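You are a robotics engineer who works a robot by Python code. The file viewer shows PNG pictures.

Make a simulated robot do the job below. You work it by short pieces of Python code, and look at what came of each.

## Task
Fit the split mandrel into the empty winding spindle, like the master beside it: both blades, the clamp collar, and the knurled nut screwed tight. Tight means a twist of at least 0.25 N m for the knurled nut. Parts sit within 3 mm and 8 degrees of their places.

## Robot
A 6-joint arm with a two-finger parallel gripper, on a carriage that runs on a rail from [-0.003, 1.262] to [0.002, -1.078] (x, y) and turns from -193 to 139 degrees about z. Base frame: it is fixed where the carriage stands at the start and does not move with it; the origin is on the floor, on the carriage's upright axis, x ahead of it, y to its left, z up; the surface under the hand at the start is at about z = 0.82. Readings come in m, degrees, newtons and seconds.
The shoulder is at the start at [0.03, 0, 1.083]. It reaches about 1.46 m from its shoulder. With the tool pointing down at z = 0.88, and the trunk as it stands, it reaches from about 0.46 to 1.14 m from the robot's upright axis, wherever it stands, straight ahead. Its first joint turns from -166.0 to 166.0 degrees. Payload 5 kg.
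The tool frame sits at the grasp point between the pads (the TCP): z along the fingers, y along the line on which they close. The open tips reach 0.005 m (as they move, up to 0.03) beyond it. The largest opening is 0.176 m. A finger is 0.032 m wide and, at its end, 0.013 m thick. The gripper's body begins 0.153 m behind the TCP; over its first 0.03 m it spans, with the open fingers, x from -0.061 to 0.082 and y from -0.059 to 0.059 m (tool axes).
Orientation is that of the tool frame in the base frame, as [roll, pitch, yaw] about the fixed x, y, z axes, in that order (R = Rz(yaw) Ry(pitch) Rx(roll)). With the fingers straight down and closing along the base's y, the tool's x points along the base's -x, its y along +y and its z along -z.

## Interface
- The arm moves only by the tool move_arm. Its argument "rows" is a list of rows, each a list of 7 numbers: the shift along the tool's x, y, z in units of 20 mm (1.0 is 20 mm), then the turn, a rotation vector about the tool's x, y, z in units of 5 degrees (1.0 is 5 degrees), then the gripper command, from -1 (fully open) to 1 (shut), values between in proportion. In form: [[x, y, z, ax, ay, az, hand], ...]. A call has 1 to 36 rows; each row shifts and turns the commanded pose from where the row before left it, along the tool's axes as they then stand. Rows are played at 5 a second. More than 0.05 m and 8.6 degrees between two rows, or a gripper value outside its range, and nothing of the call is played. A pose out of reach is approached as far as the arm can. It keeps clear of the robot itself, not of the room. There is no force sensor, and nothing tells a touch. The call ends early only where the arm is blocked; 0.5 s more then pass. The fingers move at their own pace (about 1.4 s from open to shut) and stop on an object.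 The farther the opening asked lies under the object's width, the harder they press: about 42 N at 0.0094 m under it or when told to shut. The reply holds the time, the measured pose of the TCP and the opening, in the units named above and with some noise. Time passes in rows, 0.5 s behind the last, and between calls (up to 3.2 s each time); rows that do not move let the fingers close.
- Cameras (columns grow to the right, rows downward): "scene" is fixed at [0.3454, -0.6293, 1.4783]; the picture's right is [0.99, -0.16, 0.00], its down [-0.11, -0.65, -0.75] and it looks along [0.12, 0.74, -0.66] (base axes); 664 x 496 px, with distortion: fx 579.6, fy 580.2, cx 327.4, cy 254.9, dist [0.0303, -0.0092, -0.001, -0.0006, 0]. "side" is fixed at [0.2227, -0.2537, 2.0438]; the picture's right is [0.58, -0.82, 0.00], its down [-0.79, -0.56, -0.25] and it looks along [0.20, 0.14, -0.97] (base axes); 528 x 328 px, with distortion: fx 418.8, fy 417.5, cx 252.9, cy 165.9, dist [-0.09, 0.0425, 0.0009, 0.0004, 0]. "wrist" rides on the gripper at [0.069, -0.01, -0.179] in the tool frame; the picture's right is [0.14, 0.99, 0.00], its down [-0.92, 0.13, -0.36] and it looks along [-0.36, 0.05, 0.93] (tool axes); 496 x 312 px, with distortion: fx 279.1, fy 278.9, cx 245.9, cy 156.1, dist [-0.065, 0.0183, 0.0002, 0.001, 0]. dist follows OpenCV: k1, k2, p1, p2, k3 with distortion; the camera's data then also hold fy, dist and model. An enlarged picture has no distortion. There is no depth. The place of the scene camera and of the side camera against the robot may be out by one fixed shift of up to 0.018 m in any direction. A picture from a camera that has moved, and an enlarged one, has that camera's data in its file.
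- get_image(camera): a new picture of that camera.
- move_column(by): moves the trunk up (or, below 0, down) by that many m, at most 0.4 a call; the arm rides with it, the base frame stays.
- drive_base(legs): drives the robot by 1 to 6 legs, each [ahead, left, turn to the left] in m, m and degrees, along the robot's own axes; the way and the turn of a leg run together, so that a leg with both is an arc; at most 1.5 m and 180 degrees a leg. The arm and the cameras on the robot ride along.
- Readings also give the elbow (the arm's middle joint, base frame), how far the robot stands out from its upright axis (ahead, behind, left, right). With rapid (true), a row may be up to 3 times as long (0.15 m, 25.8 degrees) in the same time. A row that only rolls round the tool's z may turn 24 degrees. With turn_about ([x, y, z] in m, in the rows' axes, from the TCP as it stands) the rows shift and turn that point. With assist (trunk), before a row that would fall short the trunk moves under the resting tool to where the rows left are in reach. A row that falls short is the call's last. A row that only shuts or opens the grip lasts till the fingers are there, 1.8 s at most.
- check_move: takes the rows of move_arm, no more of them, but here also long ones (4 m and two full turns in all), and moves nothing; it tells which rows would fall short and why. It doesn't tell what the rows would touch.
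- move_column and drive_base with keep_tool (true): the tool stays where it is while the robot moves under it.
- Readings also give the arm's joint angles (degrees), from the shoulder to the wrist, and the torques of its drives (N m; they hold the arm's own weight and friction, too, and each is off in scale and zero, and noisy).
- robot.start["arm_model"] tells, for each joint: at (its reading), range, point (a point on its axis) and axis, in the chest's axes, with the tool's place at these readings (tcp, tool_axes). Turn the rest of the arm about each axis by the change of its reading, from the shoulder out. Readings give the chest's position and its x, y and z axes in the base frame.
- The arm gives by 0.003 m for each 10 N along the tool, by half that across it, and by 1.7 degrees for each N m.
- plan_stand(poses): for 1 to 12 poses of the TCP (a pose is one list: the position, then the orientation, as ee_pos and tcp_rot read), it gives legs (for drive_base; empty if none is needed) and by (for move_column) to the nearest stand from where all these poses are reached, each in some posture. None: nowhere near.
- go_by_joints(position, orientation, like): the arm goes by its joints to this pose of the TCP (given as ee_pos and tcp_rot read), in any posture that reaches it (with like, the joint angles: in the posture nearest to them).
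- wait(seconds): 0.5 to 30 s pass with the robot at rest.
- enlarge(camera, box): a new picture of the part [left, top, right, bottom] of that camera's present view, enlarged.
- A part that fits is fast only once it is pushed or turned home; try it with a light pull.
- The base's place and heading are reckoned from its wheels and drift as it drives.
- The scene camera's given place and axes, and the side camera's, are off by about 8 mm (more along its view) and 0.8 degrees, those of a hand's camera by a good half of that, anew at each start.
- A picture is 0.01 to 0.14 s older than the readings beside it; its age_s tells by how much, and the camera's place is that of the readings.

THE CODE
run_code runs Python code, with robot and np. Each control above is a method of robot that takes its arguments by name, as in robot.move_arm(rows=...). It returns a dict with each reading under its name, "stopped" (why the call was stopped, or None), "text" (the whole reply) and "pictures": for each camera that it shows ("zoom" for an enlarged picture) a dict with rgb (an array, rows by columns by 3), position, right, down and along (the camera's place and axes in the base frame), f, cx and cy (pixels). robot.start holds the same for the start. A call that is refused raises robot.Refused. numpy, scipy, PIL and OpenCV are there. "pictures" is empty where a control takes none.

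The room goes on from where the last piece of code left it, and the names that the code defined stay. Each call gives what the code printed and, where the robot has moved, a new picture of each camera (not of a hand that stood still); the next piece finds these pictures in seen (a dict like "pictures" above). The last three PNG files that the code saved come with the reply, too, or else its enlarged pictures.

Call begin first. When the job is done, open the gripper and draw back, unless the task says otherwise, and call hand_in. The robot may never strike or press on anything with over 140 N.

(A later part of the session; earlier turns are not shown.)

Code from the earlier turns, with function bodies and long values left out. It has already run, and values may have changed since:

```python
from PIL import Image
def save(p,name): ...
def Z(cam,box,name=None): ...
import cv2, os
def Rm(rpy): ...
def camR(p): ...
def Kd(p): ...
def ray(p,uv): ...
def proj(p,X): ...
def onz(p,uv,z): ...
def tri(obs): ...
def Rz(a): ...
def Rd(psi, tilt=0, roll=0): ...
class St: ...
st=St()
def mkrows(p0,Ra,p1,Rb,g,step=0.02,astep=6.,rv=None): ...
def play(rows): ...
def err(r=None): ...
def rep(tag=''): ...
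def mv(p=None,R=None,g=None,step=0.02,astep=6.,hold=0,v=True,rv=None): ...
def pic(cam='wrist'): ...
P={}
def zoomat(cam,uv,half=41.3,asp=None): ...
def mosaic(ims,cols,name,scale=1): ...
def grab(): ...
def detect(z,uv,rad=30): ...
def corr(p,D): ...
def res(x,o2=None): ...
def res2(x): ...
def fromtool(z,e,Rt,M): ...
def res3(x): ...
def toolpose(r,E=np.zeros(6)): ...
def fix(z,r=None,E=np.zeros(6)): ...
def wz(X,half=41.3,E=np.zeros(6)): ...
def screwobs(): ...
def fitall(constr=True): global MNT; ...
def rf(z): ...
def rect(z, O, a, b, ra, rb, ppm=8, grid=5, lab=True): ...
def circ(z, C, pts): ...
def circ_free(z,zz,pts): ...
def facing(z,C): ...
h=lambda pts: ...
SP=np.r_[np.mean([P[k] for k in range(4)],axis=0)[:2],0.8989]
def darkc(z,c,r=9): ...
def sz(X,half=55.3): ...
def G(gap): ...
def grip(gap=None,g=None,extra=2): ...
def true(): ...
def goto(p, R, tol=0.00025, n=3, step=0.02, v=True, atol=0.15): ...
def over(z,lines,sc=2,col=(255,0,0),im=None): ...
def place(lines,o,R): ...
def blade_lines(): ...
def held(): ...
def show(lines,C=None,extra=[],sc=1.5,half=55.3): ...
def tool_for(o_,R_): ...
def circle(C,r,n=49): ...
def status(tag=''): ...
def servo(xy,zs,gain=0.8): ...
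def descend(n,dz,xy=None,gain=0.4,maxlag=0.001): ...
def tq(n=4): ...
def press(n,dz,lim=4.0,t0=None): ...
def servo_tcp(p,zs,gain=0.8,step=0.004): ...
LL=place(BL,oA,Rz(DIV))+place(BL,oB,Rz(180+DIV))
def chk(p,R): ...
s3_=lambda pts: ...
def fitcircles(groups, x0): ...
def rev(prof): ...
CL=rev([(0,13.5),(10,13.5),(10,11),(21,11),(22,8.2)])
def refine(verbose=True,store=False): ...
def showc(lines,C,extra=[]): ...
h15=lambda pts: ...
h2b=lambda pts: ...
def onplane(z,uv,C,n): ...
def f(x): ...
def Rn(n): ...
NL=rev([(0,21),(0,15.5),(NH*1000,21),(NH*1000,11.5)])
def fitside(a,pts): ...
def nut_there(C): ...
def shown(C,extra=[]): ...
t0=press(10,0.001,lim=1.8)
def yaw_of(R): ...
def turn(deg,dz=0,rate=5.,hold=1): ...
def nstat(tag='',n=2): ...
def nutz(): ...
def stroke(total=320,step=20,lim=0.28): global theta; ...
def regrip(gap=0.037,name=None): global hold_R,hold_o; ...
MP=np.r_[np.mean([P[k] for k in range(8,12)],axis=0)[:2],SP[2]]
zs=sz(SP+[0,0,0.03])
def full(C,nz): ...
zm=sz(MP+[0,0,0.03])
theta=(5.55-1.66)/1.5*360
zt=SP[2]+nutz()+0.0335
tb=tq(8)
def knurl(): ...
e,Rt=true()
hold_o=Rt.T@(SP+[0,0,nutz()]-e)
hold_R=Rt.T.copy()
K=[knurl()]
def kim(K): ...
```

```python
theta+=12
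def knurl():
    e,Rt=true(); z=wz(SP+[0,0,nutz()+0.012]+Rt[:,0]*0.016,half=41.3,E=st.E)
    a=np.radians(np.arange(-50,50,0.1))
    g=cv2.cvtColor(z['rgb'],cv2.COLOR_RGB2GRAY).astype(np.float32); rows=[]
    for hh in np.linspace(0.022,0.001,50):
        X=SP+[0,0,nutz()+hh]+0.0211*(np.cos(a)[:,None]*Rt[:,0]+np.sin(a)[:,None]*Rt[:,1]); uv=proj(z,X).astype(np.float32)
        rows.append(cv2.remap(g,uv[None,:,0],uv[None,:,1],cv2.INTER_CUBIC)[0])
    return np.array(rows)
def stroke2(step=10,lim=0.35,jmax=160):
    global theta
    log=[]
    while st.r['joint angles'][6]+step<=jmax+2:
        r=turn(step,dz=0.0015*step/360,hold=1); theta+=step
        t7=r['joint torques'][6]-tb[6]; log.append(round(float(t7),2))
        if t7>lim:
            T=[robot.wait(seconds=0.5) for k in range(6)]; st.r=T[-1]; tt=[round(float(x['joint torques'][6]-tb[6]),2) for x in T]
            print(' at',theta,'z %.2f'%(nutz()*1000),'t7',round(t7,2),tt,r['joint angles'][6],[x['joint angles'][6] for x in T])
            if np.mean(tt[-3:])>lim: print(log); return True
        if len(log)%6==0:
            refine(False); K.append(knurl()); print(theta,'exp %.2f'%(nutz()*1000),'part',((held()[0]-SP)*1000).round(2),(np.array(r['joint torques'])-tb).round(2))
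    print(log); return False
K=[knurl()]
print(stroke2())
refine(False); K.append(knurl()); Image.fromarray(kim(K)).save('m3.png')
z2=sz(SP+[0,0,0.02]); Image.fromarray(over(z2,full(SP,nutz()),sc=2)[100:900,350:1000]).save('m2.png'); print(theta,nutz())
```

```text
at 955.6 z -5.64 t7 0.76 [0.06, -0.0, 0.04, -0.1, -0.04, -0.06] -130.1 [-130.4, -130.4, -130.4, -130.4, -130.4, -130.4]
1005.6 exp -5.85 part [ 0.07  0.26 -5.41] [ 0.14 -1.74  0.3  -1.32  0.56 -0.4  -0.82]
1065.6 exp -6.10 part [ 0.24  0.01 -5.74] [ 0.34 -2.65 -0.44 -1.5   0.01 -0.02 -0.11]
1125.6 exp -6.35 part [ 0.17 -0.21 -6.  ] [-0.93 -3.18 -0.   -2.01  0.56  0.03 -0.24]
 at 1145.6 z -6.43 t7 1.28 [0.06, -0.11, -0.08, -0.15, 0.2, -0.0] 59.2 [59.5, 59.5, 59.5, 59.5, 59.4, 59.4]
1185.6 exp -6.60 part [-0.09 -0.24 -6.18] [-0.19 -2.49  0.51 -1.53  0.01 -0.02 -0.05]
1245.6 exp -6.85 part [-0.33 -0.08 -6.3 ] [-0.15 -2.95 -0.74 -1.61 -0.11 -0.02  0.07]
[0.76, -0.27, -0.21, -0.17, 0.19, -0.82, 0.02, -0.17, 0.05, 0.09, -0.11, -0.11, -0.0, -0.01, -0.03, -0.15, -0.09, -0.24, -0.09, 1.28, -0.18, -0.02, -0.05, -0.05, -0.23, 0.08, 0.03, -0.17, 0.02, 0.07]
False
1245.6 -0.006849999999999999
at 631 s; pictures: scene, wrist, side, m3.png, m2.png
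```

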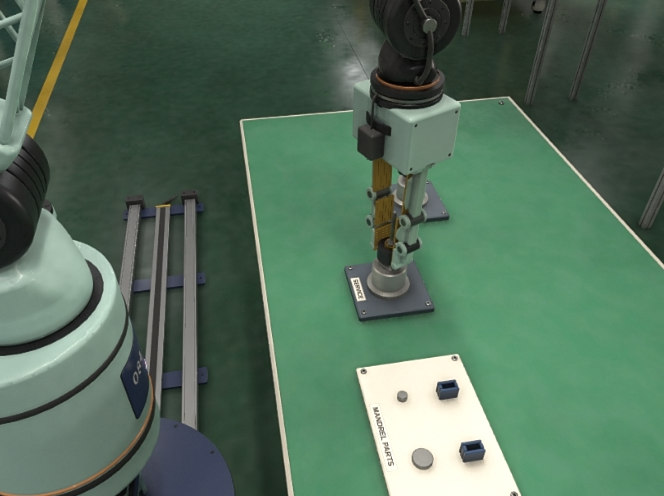

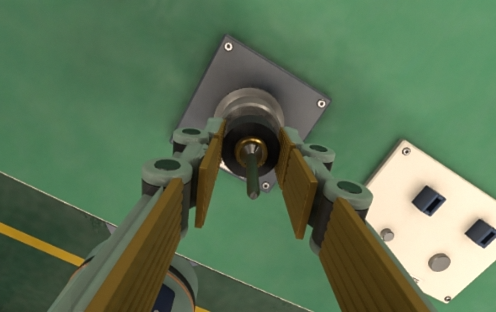

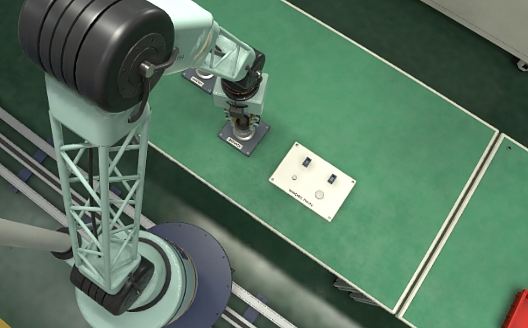

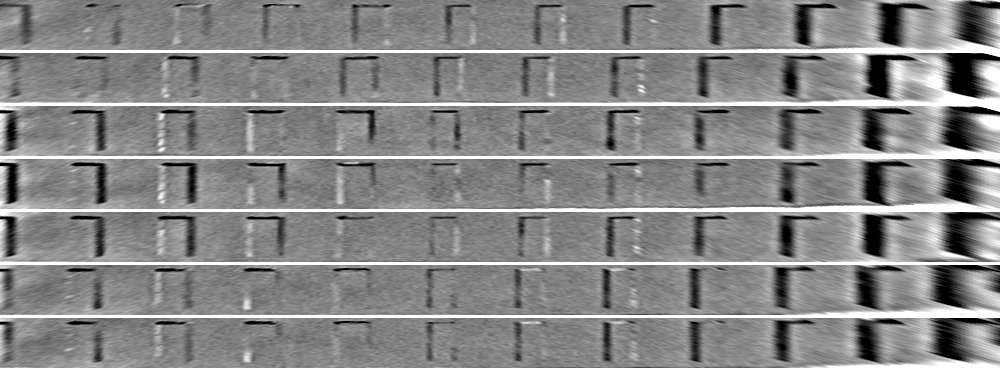

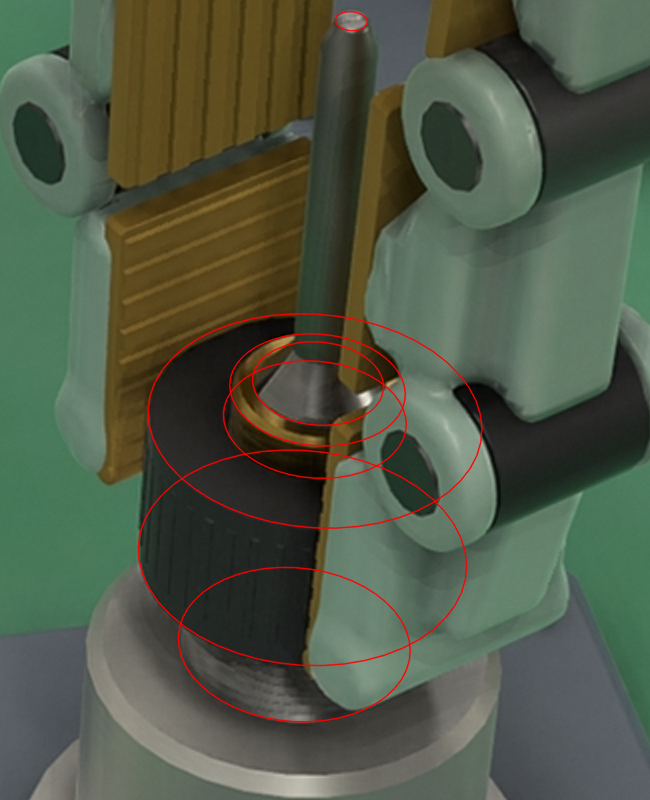

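```python
def regrip2(gap=0.033,j=-160):
    global hold_o,hold_R,tb
    grip(0.06,extra=2)
    turn(j-st.r['joint angles'][6],rate=12.,hold=2); refine(False)
    zt=SP[2]+nutz()+0.0330
    servo_tcp(SP,[zt,zt-0.0003],gain=0.5,step=0.002)
    tb=tq(8); print('base',tb)
    grip(0.047,extra=0); grip(gap,extra=3); refine(False); e,Rt=true(); hold_o=Rt.T@(SP+[0,0,nutz()]-e); hold_R=Rt.T.copy(); print(hold_o*1000,tq(4)-tb,st.r['finger_gap'])
regrip2()
K=[knurl()]
print(stroke2(step=10,jmax=0))
print(stroke2(step=5,lim=0.3))
refine(False); K.append(knurl()); Image.fromarray(kim(K)).save('m3.png')
z2=sz(SP+[0,0,0.02]); Image.fromarray(over(z2,full(SP,nutz()),sc=2)[100:900,350:1000]).save('m2.png'); print(theta,nutz())
```

```text
tcp [0.5495 0.0132 0.9253] [-0.26 -0.05] [-0.14 -0.21  0.1 ]
tcp [0.5495 0.0131 0.9244] [-0.27 -0.09] [-0.13 -0.22  0.1 ]
base [  0.7712 -32.0837   2.2988  -6.5338  -0.0663   0.4387   0.075 ]
[-0.0148  0.1588 32.2808] [ 0.6487 -0.0313  0.1787  0.5363 -0.1938  0.3688 -0.045 ] 0.042
1305.6 exp -7.10 part [-0.05  0.11 -7.13] [ 0.15  0.26 -0.14 -0.38  0.03 -0.01  0.04]
1365.6 exp -7.35 part [ 0.09  0.11 -7.37] [-0.07 -0.19 -0.4  -0.11 -0.16 -0.12 -0.1 ]
[0.1, -0.29, -0.33, 0.12, 0.01, 0.04, 0.12, 0.04, -0.04, -0.2, -0.15, -0.1, -0.18, 0.33, 0.01, -0.01]
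False
1435.6 exp -7.64 part [ 0.1  -0.04 -7.67] [-0.15 -4.11 -0.09 -1.67  0.14 -0.35 -0.1 ]
 at 1450.6 z -7.70 t7 0.49 [0.06, 0.12, 0.03, -0.0, -0.01, -0.02] 43.9 [44.0, 44.1, 44.1, 44.1, 44.1, 44.1]
1465.6 exp -7.77 part [ 0.15 -0.13 -7.73] [-0.75 -3.62 -0.44 -3.65  0.71 -1.36  0.06]
1495.6 exp -7.89 part [-0.01 -0.13 -7.82] [ 0.18 -4.51  0.19 -1.71  0.15 -0.47  0.08]
 at 1520.6 z -8.00 t7 0.32 [0.35, 0.29, 0.33, 0.29, 0.1, 0.16] 114.4 [114.5, 114.6, 114.7, 114.7, 114.7, 114.8]
 at 1525.6 z -8.02 t7 0.44 [0.32, 0.29, 0.21, 0.16, 0.07, 0.32] 119.4 [119.6, 119.7, 119.8, 119.8, 119.9, 119.9]
1525.6 exp -8.02 part [ 0.02 -0.09 -7.92] [ 0.41 -3.83 -0.07 -1.83  0.75 -0.08  0.44]
 at 1530.6 z -8.04 t7 0.55 [0.47, 0.4, 0.17, 0.29, 0.32, 0.16] 124.3 [124.5, 124.6, 124.6, 124.7, 124.8, 124.9]
 at 1535.6 z -8.06 t7 0.42 [0.45, 0.38, 0.26, 0.27, 0.2, 0.86] 129.4 [129.6, 129.7, 129.8, 129.8, 129.9, 129.6]
[0.03, -0.01, 0.07, -0.22, -0.07, -0.1, -0.17, -0.02, 0.49, 0.07, -0.0, 0.06, -0.23, -0.15, -0.14, -0.01, 0.09, 0.07, 0.27, -0.01, 0.29, 0.16, 0.32, 0.43, 0.55, 0.42]
True
1535.6 -0.008058333333333334
at 690 s; pictures: scene, wrist, side, m3.png, m2.png
```

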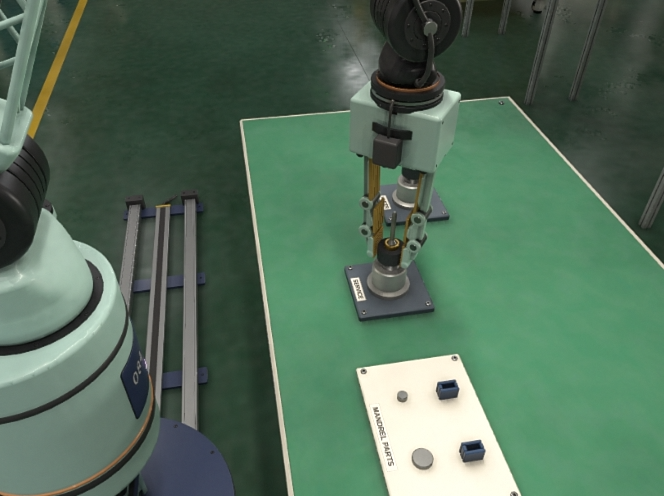

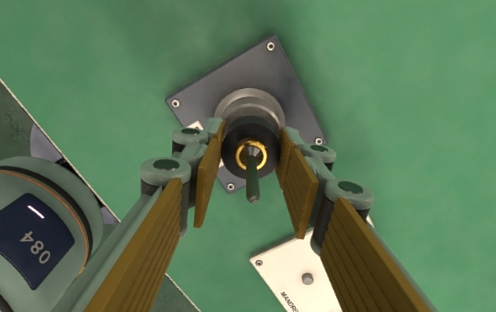

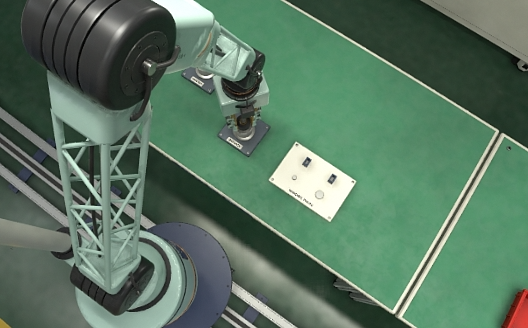

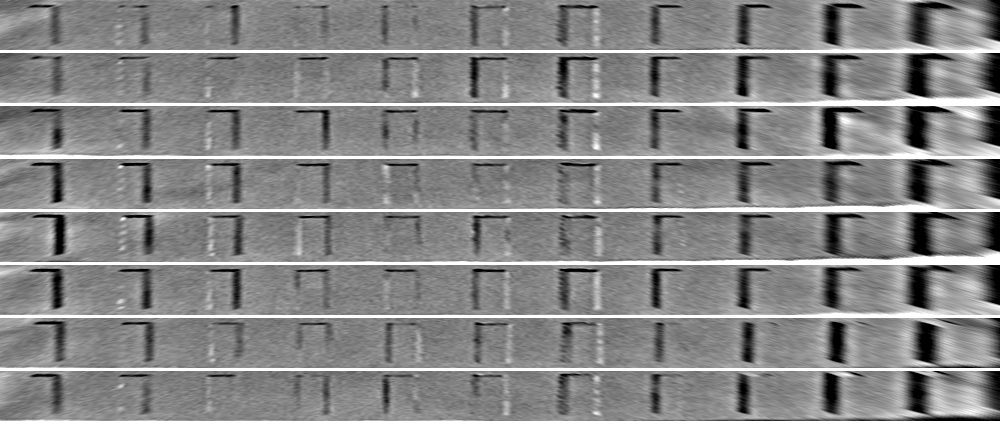

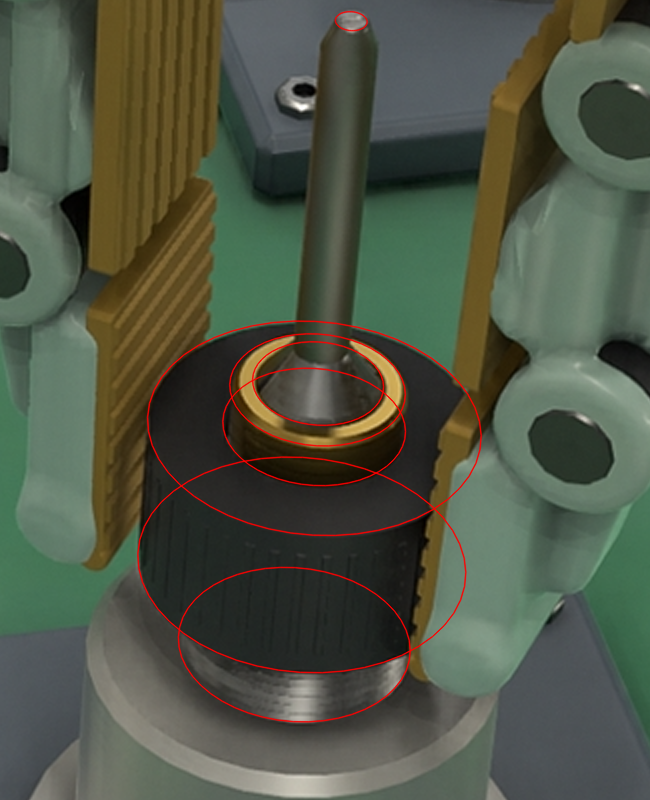

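```python
regrip2(gap=0.03,j=0)
K=[knurl()]
def fine(n,step=2,lim=0.65):
    global theta
    for i in range(n):
        r=turn(step,rate=step,hold=0); theta+=step
        T=[r]+[robot.wait(seconds=0.5) for k in range(3)]; st.r=T[-1]
        tt=[round(float(x['joint torques'][6]-tb[6]),2) for x in T]
        lag=[round(float((yaw_of(Rm(x['tcp_rot']))-yaw_of(st.R)+180)%360-180),1) for x in T]
        print(round(theta),'t7',tt,'lag',lag,'j7',T[-1]['joint angles'][6])
        refine(False); K.append(knurl())
        if np.median(tt)>lim: return True
    return False
print(fine(8))
Image.fromarray(kim(K)).save('m3.png')
```

```text
tcp [0.5501 0.0132 0.924 ] [ 0.33 -0.  ] [-0.18  0.05  0.1 ]
tcp [0.55   0.0132 0.9231] [0.27 0.01] [-0.19  0.03  0.09]
base [  0.68   -32.1487   2.3813  -6.6262  -0.0725   0.5025   0.0688]
[ 0.281   0.1807 32.268 ] [-0.14    0.0087  0.0838  0.0637  0.075   0.0325 -0.0112] 0.0407
1538 t7 [0.54, 0.4, 0.41, 0.22] lag [0.7, 0.6, 0.4, 0.4] j7 2.2
1540 t7 [0.49, 0.56, 0.42, 0.33] lag [1.2, 0.9, 0.8, 0.8] j7 3.9
1542 t7 [0.56, 0.58, 0.39, 0.47] lag [1.2, 0.8, 0.7, 0.5] j7 6.0
1544 t7 [0.39, 0.63, 0.51, 0.33] lag [1.2, 0.9, 0.7, 0.7] j7 8.1
1546 t7 [0.51, 0.59, 0.41, 0.09] lag [1.0, 0.9, 0.6, 0.6] j7 10.1
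1548 t7 [0.61, 0.65, 0.55, 0.2] lag [1.1, 0.8, 0.7, 0.6] j7 12.0
1550 t7 [0.62, 0.67, 0.42, 0.5] lag [1.2, 0.9, 0.7, 0.6] j7 14.0
1552 t7 [0.62, 0.74, 0.37, 0.16] lag [1.3, 0.9, 0.7, 0.6] j7 15.9
False
at 720 s; pictures: scene, wrist, side, m3.png
```

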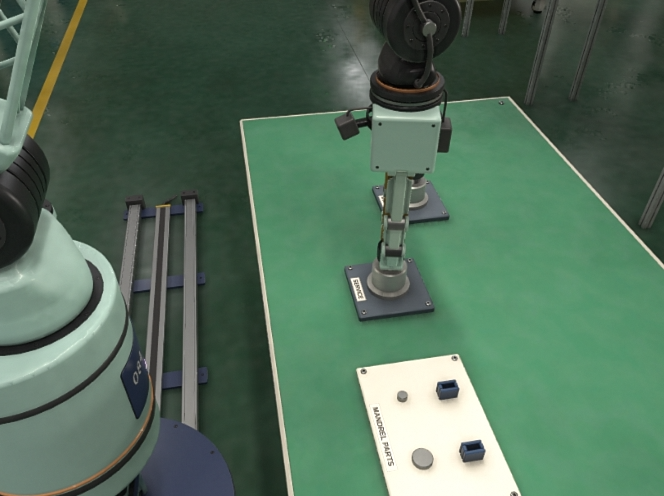

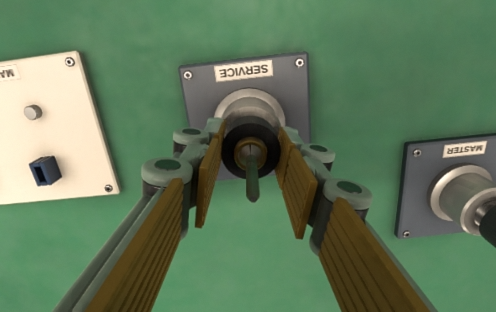

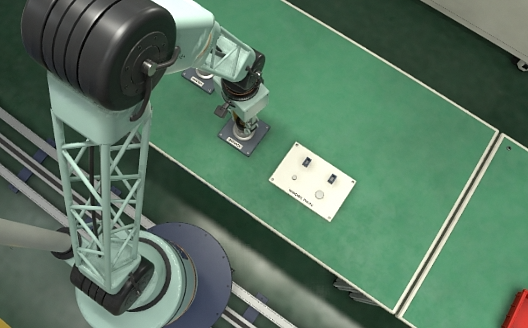

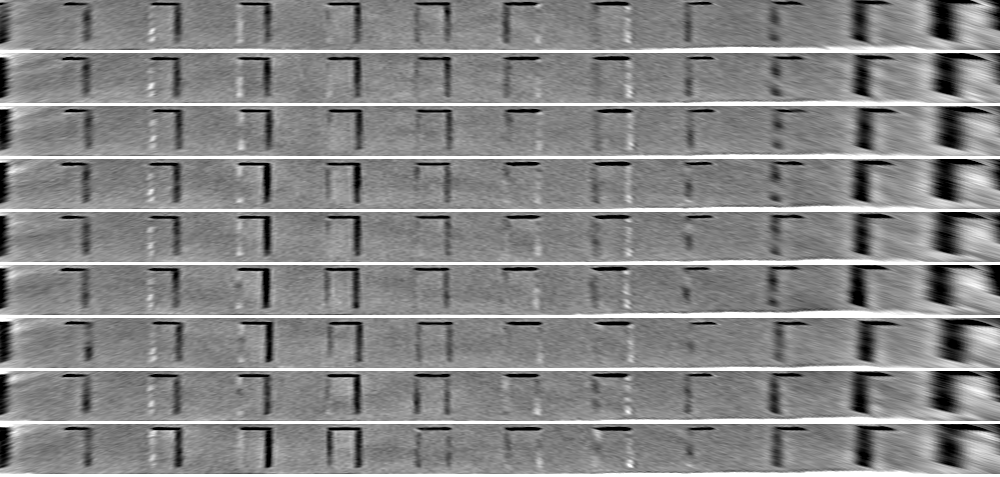

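```python
robot.wait(seconds=2); grip(0.06,extra=2)
turn(1.4-st.r['joint angles'][6],rate=6,hold=1); refine(False)
mv(st.p+[0,0,0.055],step=0.006,hold=2,v=False); refine(False)
grip(0.02); servo_tcp(SP[:2]+[0.0001,-0.0001],[0.981,0.983,0.9845],gain=0.6,step=0.002)
z=wz(SP+[0,0,0.06],E=st.E); Image.fromarray(over(z,LL)).save('m.png'); rep()
```

```text
tcp [0.5494 0.0129 0.9805] [-0.42 -0.17] [-0.19 -0.05  0.03]
tcp [0.5496 0.0137 0.9835] [-0.21  0.58] [-0.19 -0.06  0.02]
tcp [0.5495 0.0127 0.9844] [-0.36 -0.42] [-0.17 -0.07  0.03]
 pos [0.5501, 0.0126, 0.9831] err [-5.2  0.5  5.4] [-0.2 -0.1 -0. ] gap 0.0199 j [-1.5, 16.9, 0.0, 131.0, -0.4, 32.1, 1.6] tq [0.33, -29.85, 2.16, -8.88, -0.25, 0.6, 0.13]
at 731 s; pictures: scene, wrist, side, m.png
```

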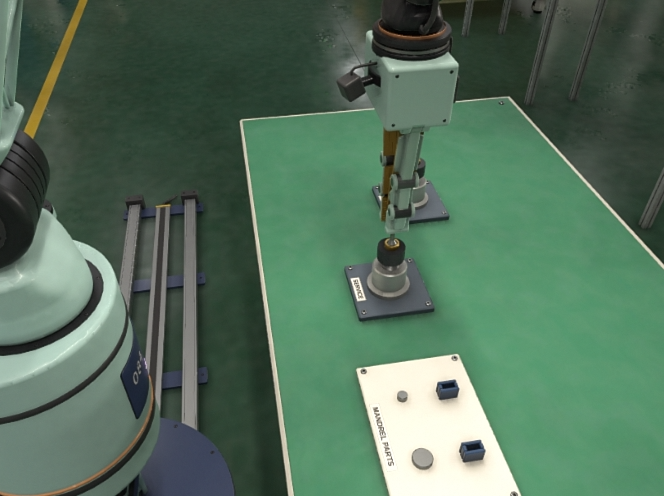

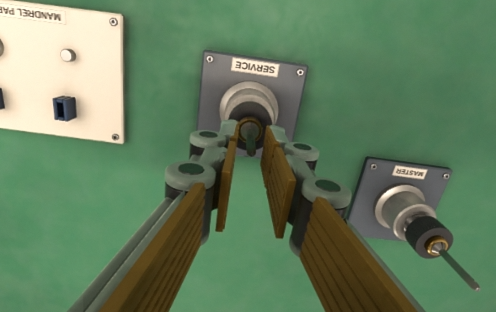

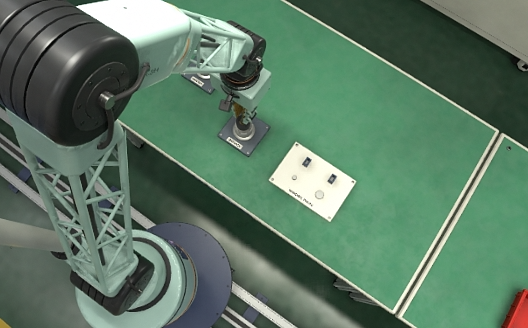

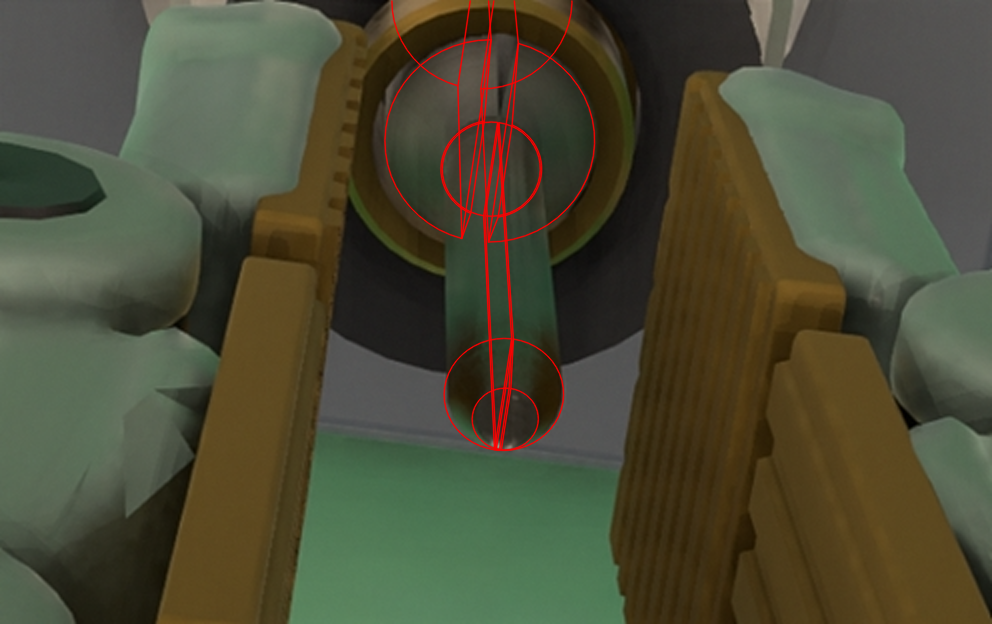

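```python
grip(0.011,extra=1); grip(0.004,extra=3); ta=tq(5); refine(False); ea=true()[0]; print(st.r['finger_gap'],ea)
za=sz(SP+[0,0,0.03])
for i in range(2):
    mv(st.p+[0,0,0.0012],step=0.002,hold=2,v=False); t=tq(4); refine(False); print('rise',((true()[0]-ea)*1000).round(2),(t-ta).round(2))
zb=sz(SP+[0,0,0.03])
Image.fromarray(np.hstack([over(za,full(SP,-0.008),sc=3)[500:1200,700:1300],over(zb,full(SP,-0.008),sc=3)[500:1200,700:1300]])).save('m.png')
```

```text
0.0071 [0.5495 0.0127 0.9844]
rise [ 0.02 -0.01  0.79] [ 0.06 -0.13  0.34 -0.03  0.05 -0.01  0.02]
rise [0.86 0.75 2.41] [-0.28 -0.4   0.15 -0.33  0.11 -0.06  0.07]
at 742 s; pictures: scene, wrist, side, m.png
```

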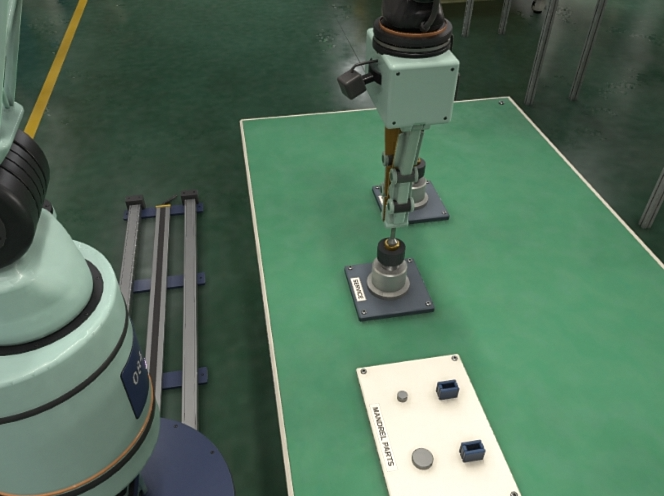

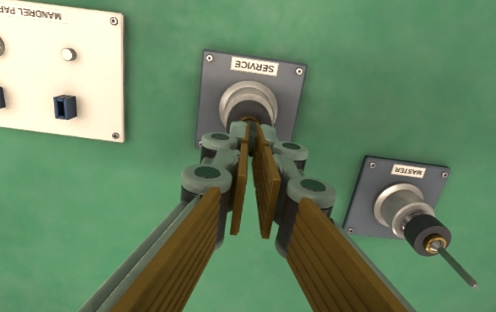

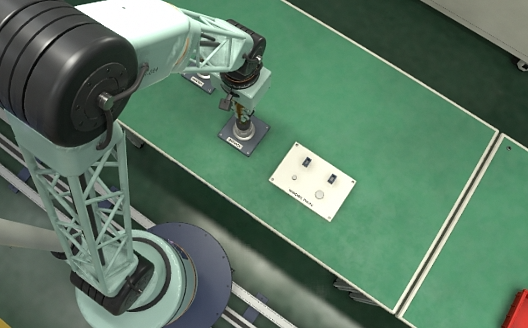

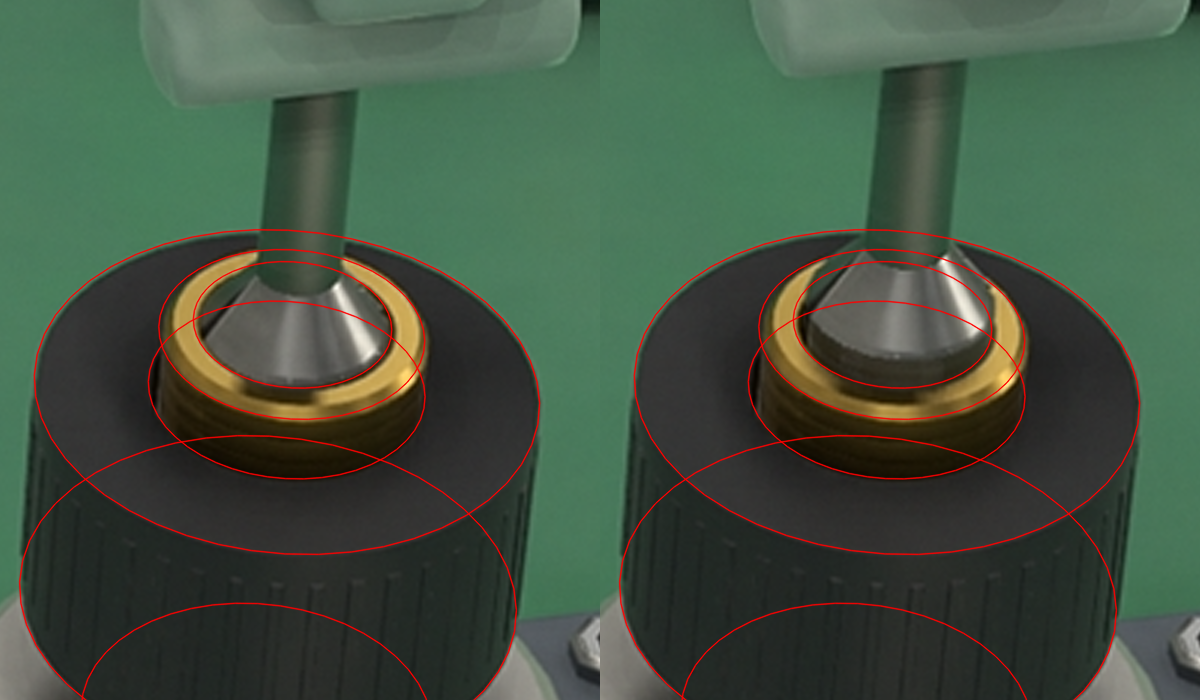

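```python
grip(g=1.,extra=2)
for i in range(14):
    mv(st.p+[0,0,-0.0011],step=0.002,hold=1,v=False); t=tq(3); refine(False); print('rise',((true()[0]-ea)*1000).round(2),(t-ta).round(2),st.r['finger_gap'])
    if t[1]-ta[1]>10: break
npush=i+1
zb=sz(SP+[0,0,0.03])
Image.fromarray(np.hstack([over(za,full(SP,-0.008),sc=3)[500:1200,700:1300],over(zb,full(SP,-0.008),sc=3)[500:1200,700:1300]])).save('m.png')
```

```text
rise [0.88 0.67 1.6 ] [-0.04 -0.09  0.2  -0.07  0.18  0.   -0.01] 0.0063
rise [0.96 0.71 0.01] [-0.08  0.05  0.64 -0.36  0.12  0.03  0.04] 0.0063
rise [ 0.93  0.7  -0.01] [-0.05 -0.21  0.37  0.16  0.07  0.07  0.  ] 0.0063
rise [ 0.73  0.69 -0.05] [-0.06  2.26  0.31  1.05  0.06 -0.23  0.03] 0.0063
rise [ 0.16  0.83 -0.06] [-0.11  2.67  0.48  1.5   0.16  0.35  0.03] 0.0063
rise [ 0.4   0.75 -0.09] [-0.43  3.24  0.44  1.44  0.16 -0.    0.06] 0.0063
rise [ 0.47  0.72 -0.1 ] [-0.06  4.34  0.29  2.37  0.15 -0.23  0.01] 0.0063
rise [ 0.66  0.72 -0.06] [-0.02  5.44  0.36  2.74  0.1  -0.32  0.02] 0.0063
rise [ 0.75  0.7  -0.12] [ 0.    6.31  0.42  3.12  0.1  -0.4   0.03] 0.0063
rise [ 0.84  0.69 -0.2 ] [-0.    8.36  0.61  3.79  0.12 -0.55  0.07] 0.0063
rise [ 0.87  0.6  -0.25] [-0.38  9.4   0.25  4.38  0.15 -0.76  0.04] 0.0063
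rise [ 0.89  0.55 -0.25] [-0.39  9.37  0.49  4.4   0.23 -0.62  0.01] 0.0063
rise [ 1.04  0.56 -0.98] [-0.09 11.43  0.21  4.83  0.23 -0.7   0.01] 0.0063
at 774 s; pictures: scene, wrist, side, m.png
```

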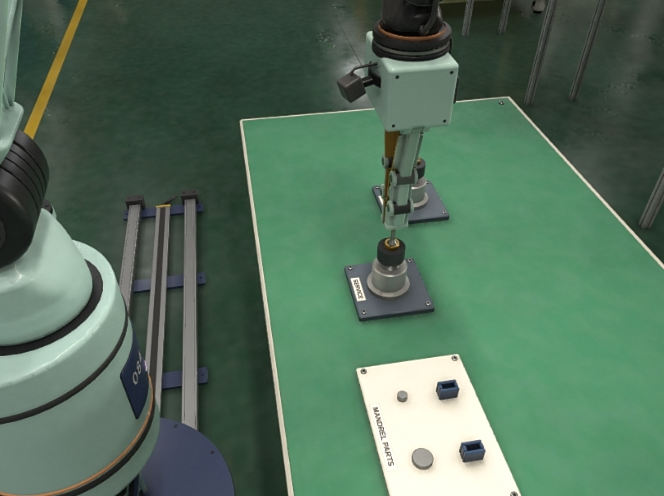

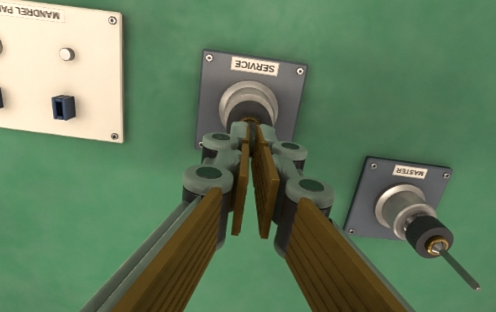

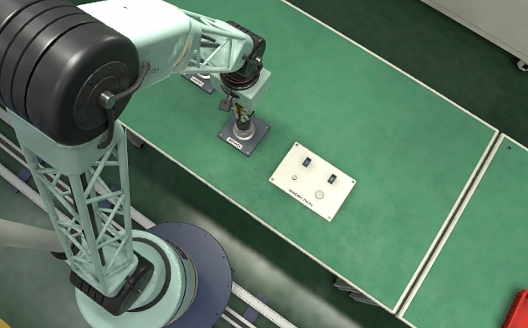

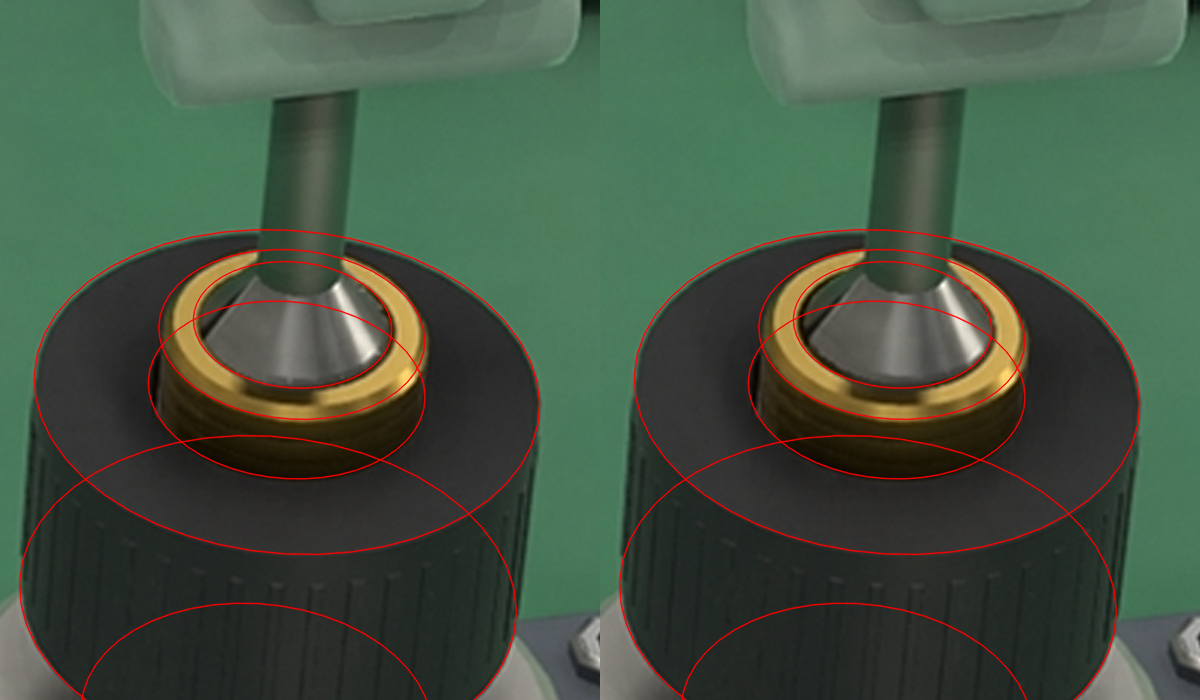

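```python
mv(st.p+[0,0,0.008],step=0.002,hold=1,v=False)
for i in range(6):
    mv(st.p+[0,0,0.0011],step=0.002,hold=1,v=False); t=tq(3); refine(False); d=(true()[0]-ea); print('rise',(d*1000).round(2),(t-ta).round(2),st.r['finger_gap'])
    if t[1]-ta[1]<-2 or d[2]>0.0008: break
zb=sz(SP+[0,0,0.03])
Image.fromarray(np.hstack([over(za,full(SP,-0.008),sc=3)[500:1200,700:1300],over(zb,full(SP,-0.008),sc=3)[500:1200,700:1300]])).save('m.png')
```

```text
rise [ 0.99  0.52 -0.81] [-0.06  1.09  0.18  0.43  0.06  0.03  0.09] 0.0063
rise [ 1.06  0.48 -0.76] [-0.11  0.03  0.11  0.01  0.15 -0.   -0.01] 0.0063
rise [1.08 0.55 0.  ] [ 0.19 -0.11  0.32 -0.28  0.07 -0.03  0.03] 0.0063
rise [0.44 1.29 0.77] [-1.22 -0.06  0.4   0.16  0.55  0.43  0.03] 0.0063
rise [0.5  1.17 1.59] [-0.69 -0.06  0.59 -0.14  0.33  0.23  0.09] 0.0063
at 785 s; pictures: scene, wrist, side, m.png
```

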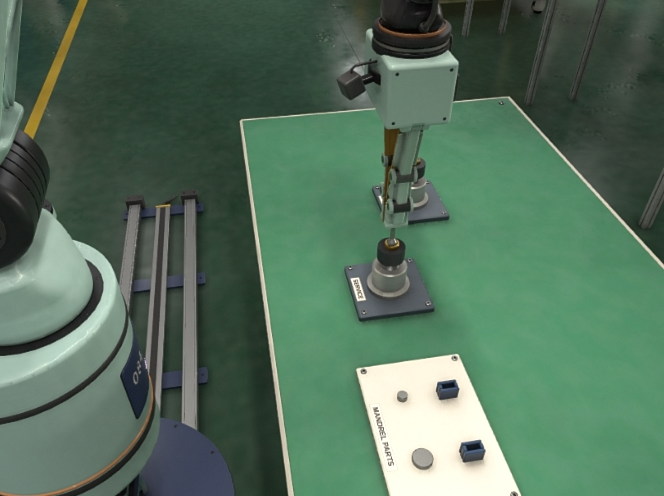

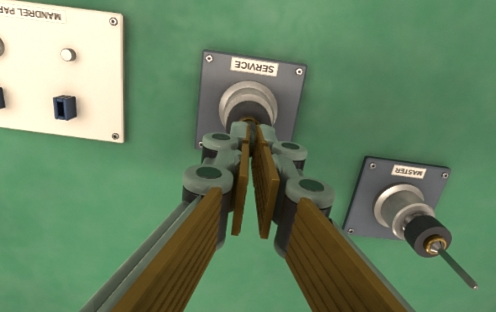

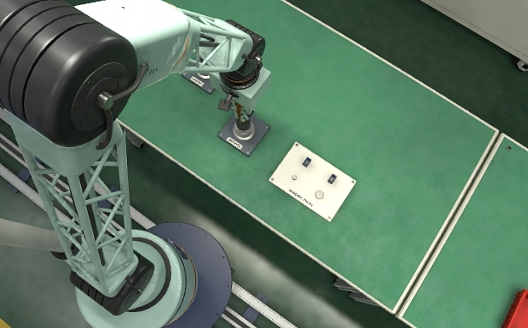

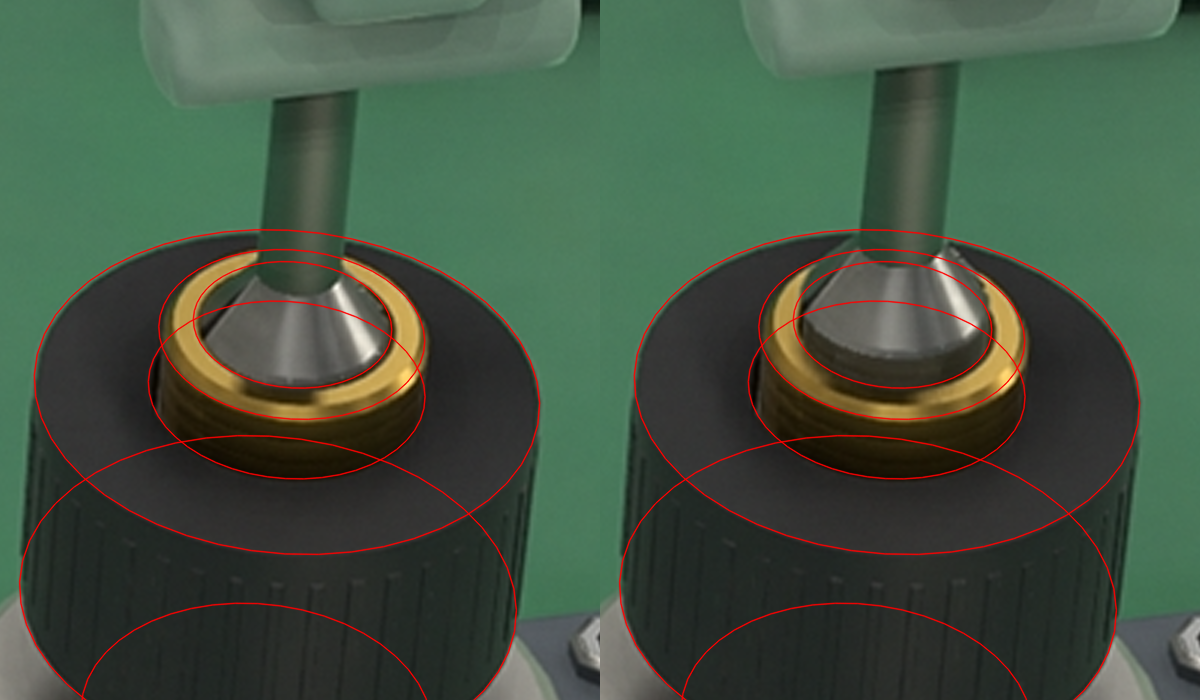

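```python
for i in range(7):
    mv(st.p+[0,-0.0001,-0.0011],step=0.002,hold=1,v=False); t=tq(3); refine(False); d=(true()[0]-ea); print('rise',(d*1000).round(2),(t-ta).round(2))
    if t[1]-ta[1]>2: break
mv(st.p+[0,0,0.0012],v=False); grip(0.014); grip(0.06); refine(False)
zt=SP[2]-0.008+0.0325
servo_tcp(SP,[0.96,0.94,zt+0.004,zt+0.001,zt],gain=0.6,step=0.006)
theta=1552.; tb=tq(8)
grip(0.047,extra=0); grip(0.03,extra=3); refine(False); K=[knurl()]
fine(3,lim=0.8); Image.fromarray(kim(K)).save('m3.png')
```

```text
rise [0.59 0.98 0.35] [ 0.12 -0.03  0.38 -0.21  0.14  0.07  0.08]
rise [ 0.52  0.95 -0.45] [-0.19 -0.08  0.17 -0.1   0.15  0.03  0.06]
rise [ 0.63  0.93 -0.77] [-0.1   0.5   0.18  0.58  0.18  0.    0.03]
rise [ 0.39 -0.02 -0.89] [ 0.23  2.47  0.56  1.34 -0.15 -0.    0.04]
tcp [0.5501 0.0126 0.9608] [ 0.39 -0.6 ] [-0.07 -0.02  0.08]
tcp [0.5508 0.0137 0.9398] [1.07 0.44] [-0.07  0.01  0.09]
tcp [0.5498 0.0138 0.9276] [0.03 0.61] [-0.08 -0.04  0.07]
tcp [0.5495 0.0128 0.9248] [-0.27 -0.43] [-0.07 -0.03  0.08]
tcp [0.5495 0.0129 0.923 ] [-0.2  -0.33] [-0.09 -0.01  0.08]
1554 t7 [0.53, 0.45, 0.45, 0.18] lag [0.8, 0.6, 0.4, 0.3] j7 3.2
1556 t7 [0.57, 0.5, 0.29, 0.43] lag [1.2, 0.8, 0.7, 0.6] j7 5.0
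1558 t7 [0.47, 0.4, 0.5, 0.35] lag [0.7, 0.7, 0.4, 0.4] j7 7.1
at 814 s; pictures: scene, wrist, side, m3.png
```

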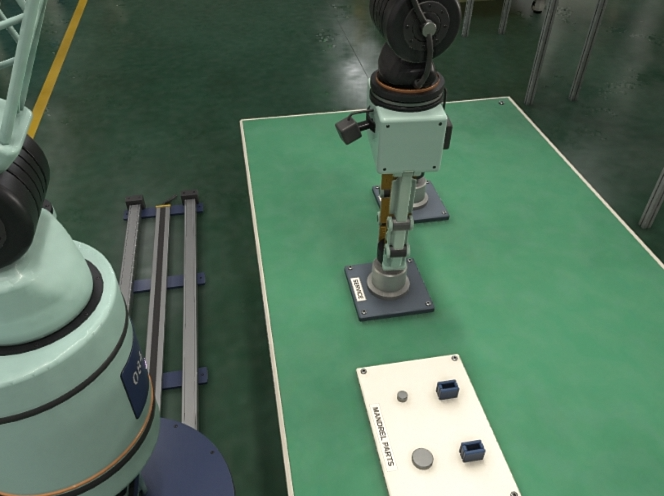

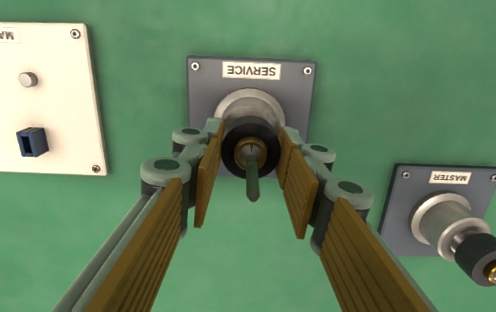

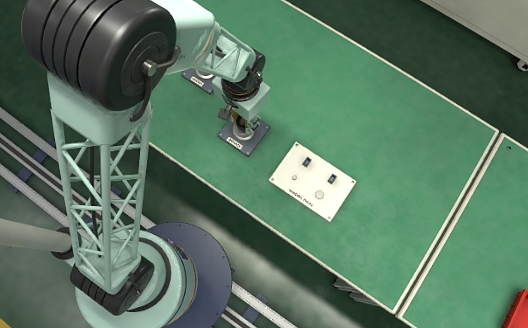

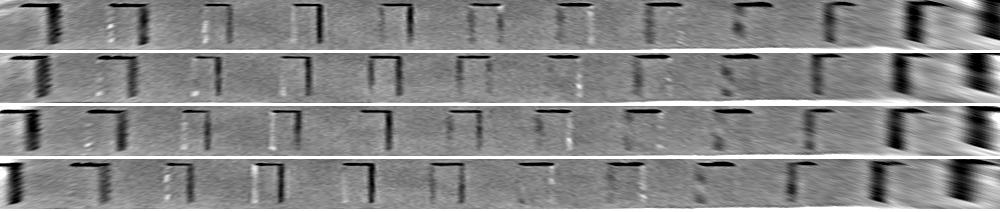

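```python
grip(g=1.,extra=3); print(st.r['finger_gap']); refine(False); K=[knurl()]
fine(8,lim=0.72); Image.fromarray(kim(K)).save('m3.png')
```

```text
0.0417
1560 t7 [0.29, 0.36, 0.31, 0.46] lag [0.9, 0.9, 0.8, 0.7] j7 8.8
1562 t7 [0.05, -0.0, -0.0, -0.05] lag [0.3, 0.3, 0.3, 0.3] j7 11.3
1564 t7 [-0.13, 0.24, 0.23, 0.28] lag [0.7, 0.5, 0.5, 0.5] j7 13.0
1566 t7 [-0.0, -0.05, 0.21, 0.2] lag [0.4, 0.3, 0.3, 0.3] j7 15.2
1568 t7 [0.45, 0.42, 0.15, 0.21] lag [0.9, 0.7, 0.6, 0.6] j7 16.7
1570 t7 [0.69, 0.66, 0.72, 0.27] lag [1.4, 1.1, 0.8, 0.7] j7 18.6
1572 t7 [0.68, 0.63, 0.49, 0.55] lag [1.3, 0.9, 0.7, 0.6] j7 20.7
1574 t7 [0.72, 0.69, 0.42, 0.39] lag [1.2, 0.9, 0.6, 0.5] j7 23.0
at 831 s; pictures: scene, wrist, side, m3.png
```

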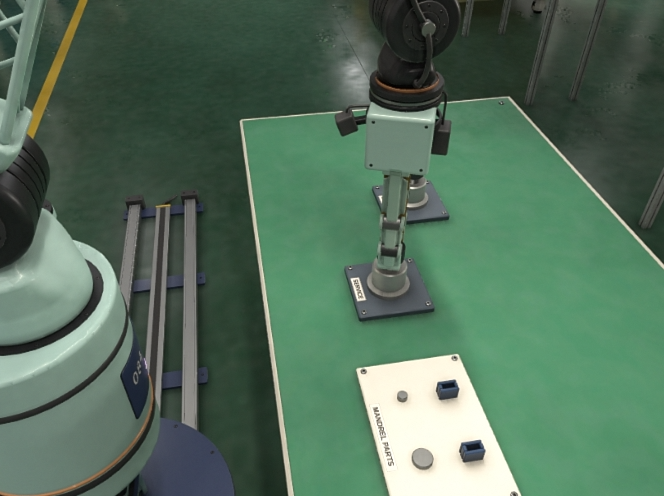

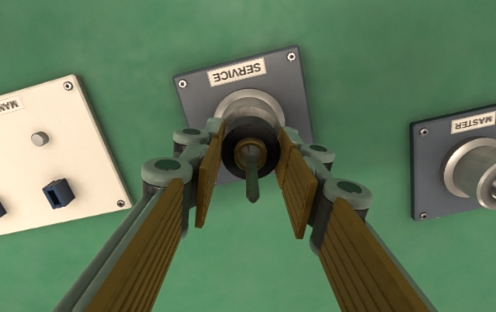

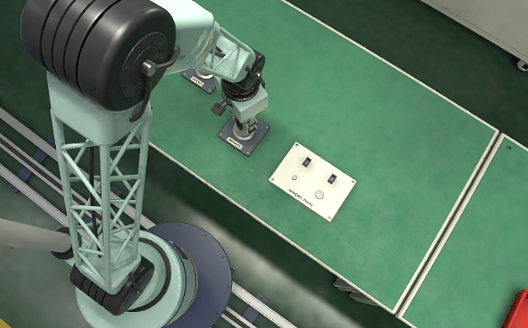

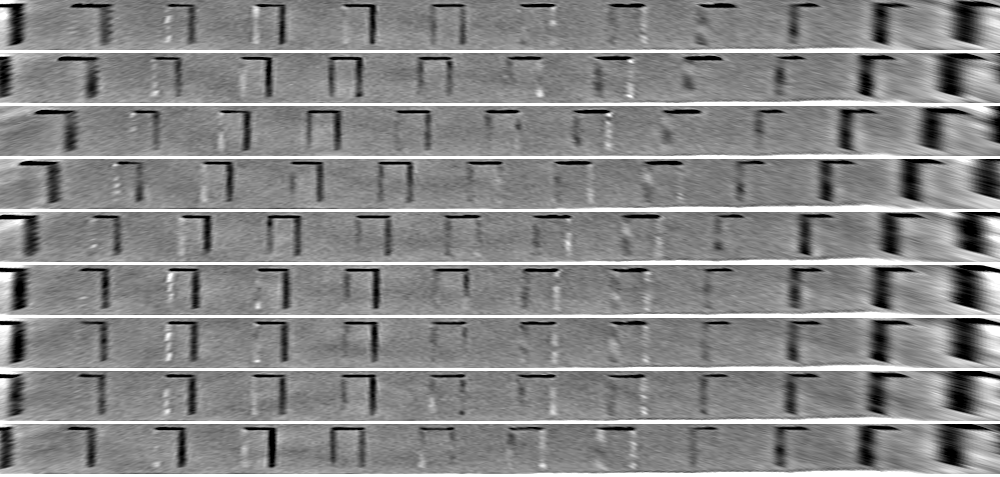

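```python
robot.wait(seconds=1.5); grip(0.07,extra=2)
mv(st.p+[0,0,0.13],step=0.008,v=False); grip(g=-1.)
mv([0.70,-0.10,1.13],Rd(0),hold=2)
robot.wait(seconds=2)
zs=sz(SP+[0,0,0.03]); zm=sz(MP+[0,0,0.03])
Image.fromarray(np.hstack([over(zs,full(SP,-0.0081),sc=3)[200:1400,700:1300],over(zm,full(MP,-0.0081),sc=3)[200:1400,700:1300]])).save('m.png')
refine(); a=wz(SP+[0,0,0.04],half=45,E=st.E); mosaic([a['rgb']],1,'m2.png',2)
```

```text
pos [0.696, -0.0971, 1.1358] err [-4.   2.9  5.8] [-0.1 -0.   0.2] gap 0.1759 j [8.3, 18.7, 0.0, 103.8, -0.1, 57.5, -8.5] tq [1.14, -35.87, 2.62, -12.48, -0.04, 0.48, 0.08]
 refine [2, 3, 5, 6, 8, 9, 10, 11] [-1.06 -0.25  0.06] [-0.03  0.02 -0.06] cost 4.9
at 845 s; pictures: scene, wrist, side, m.png, m2.png
```

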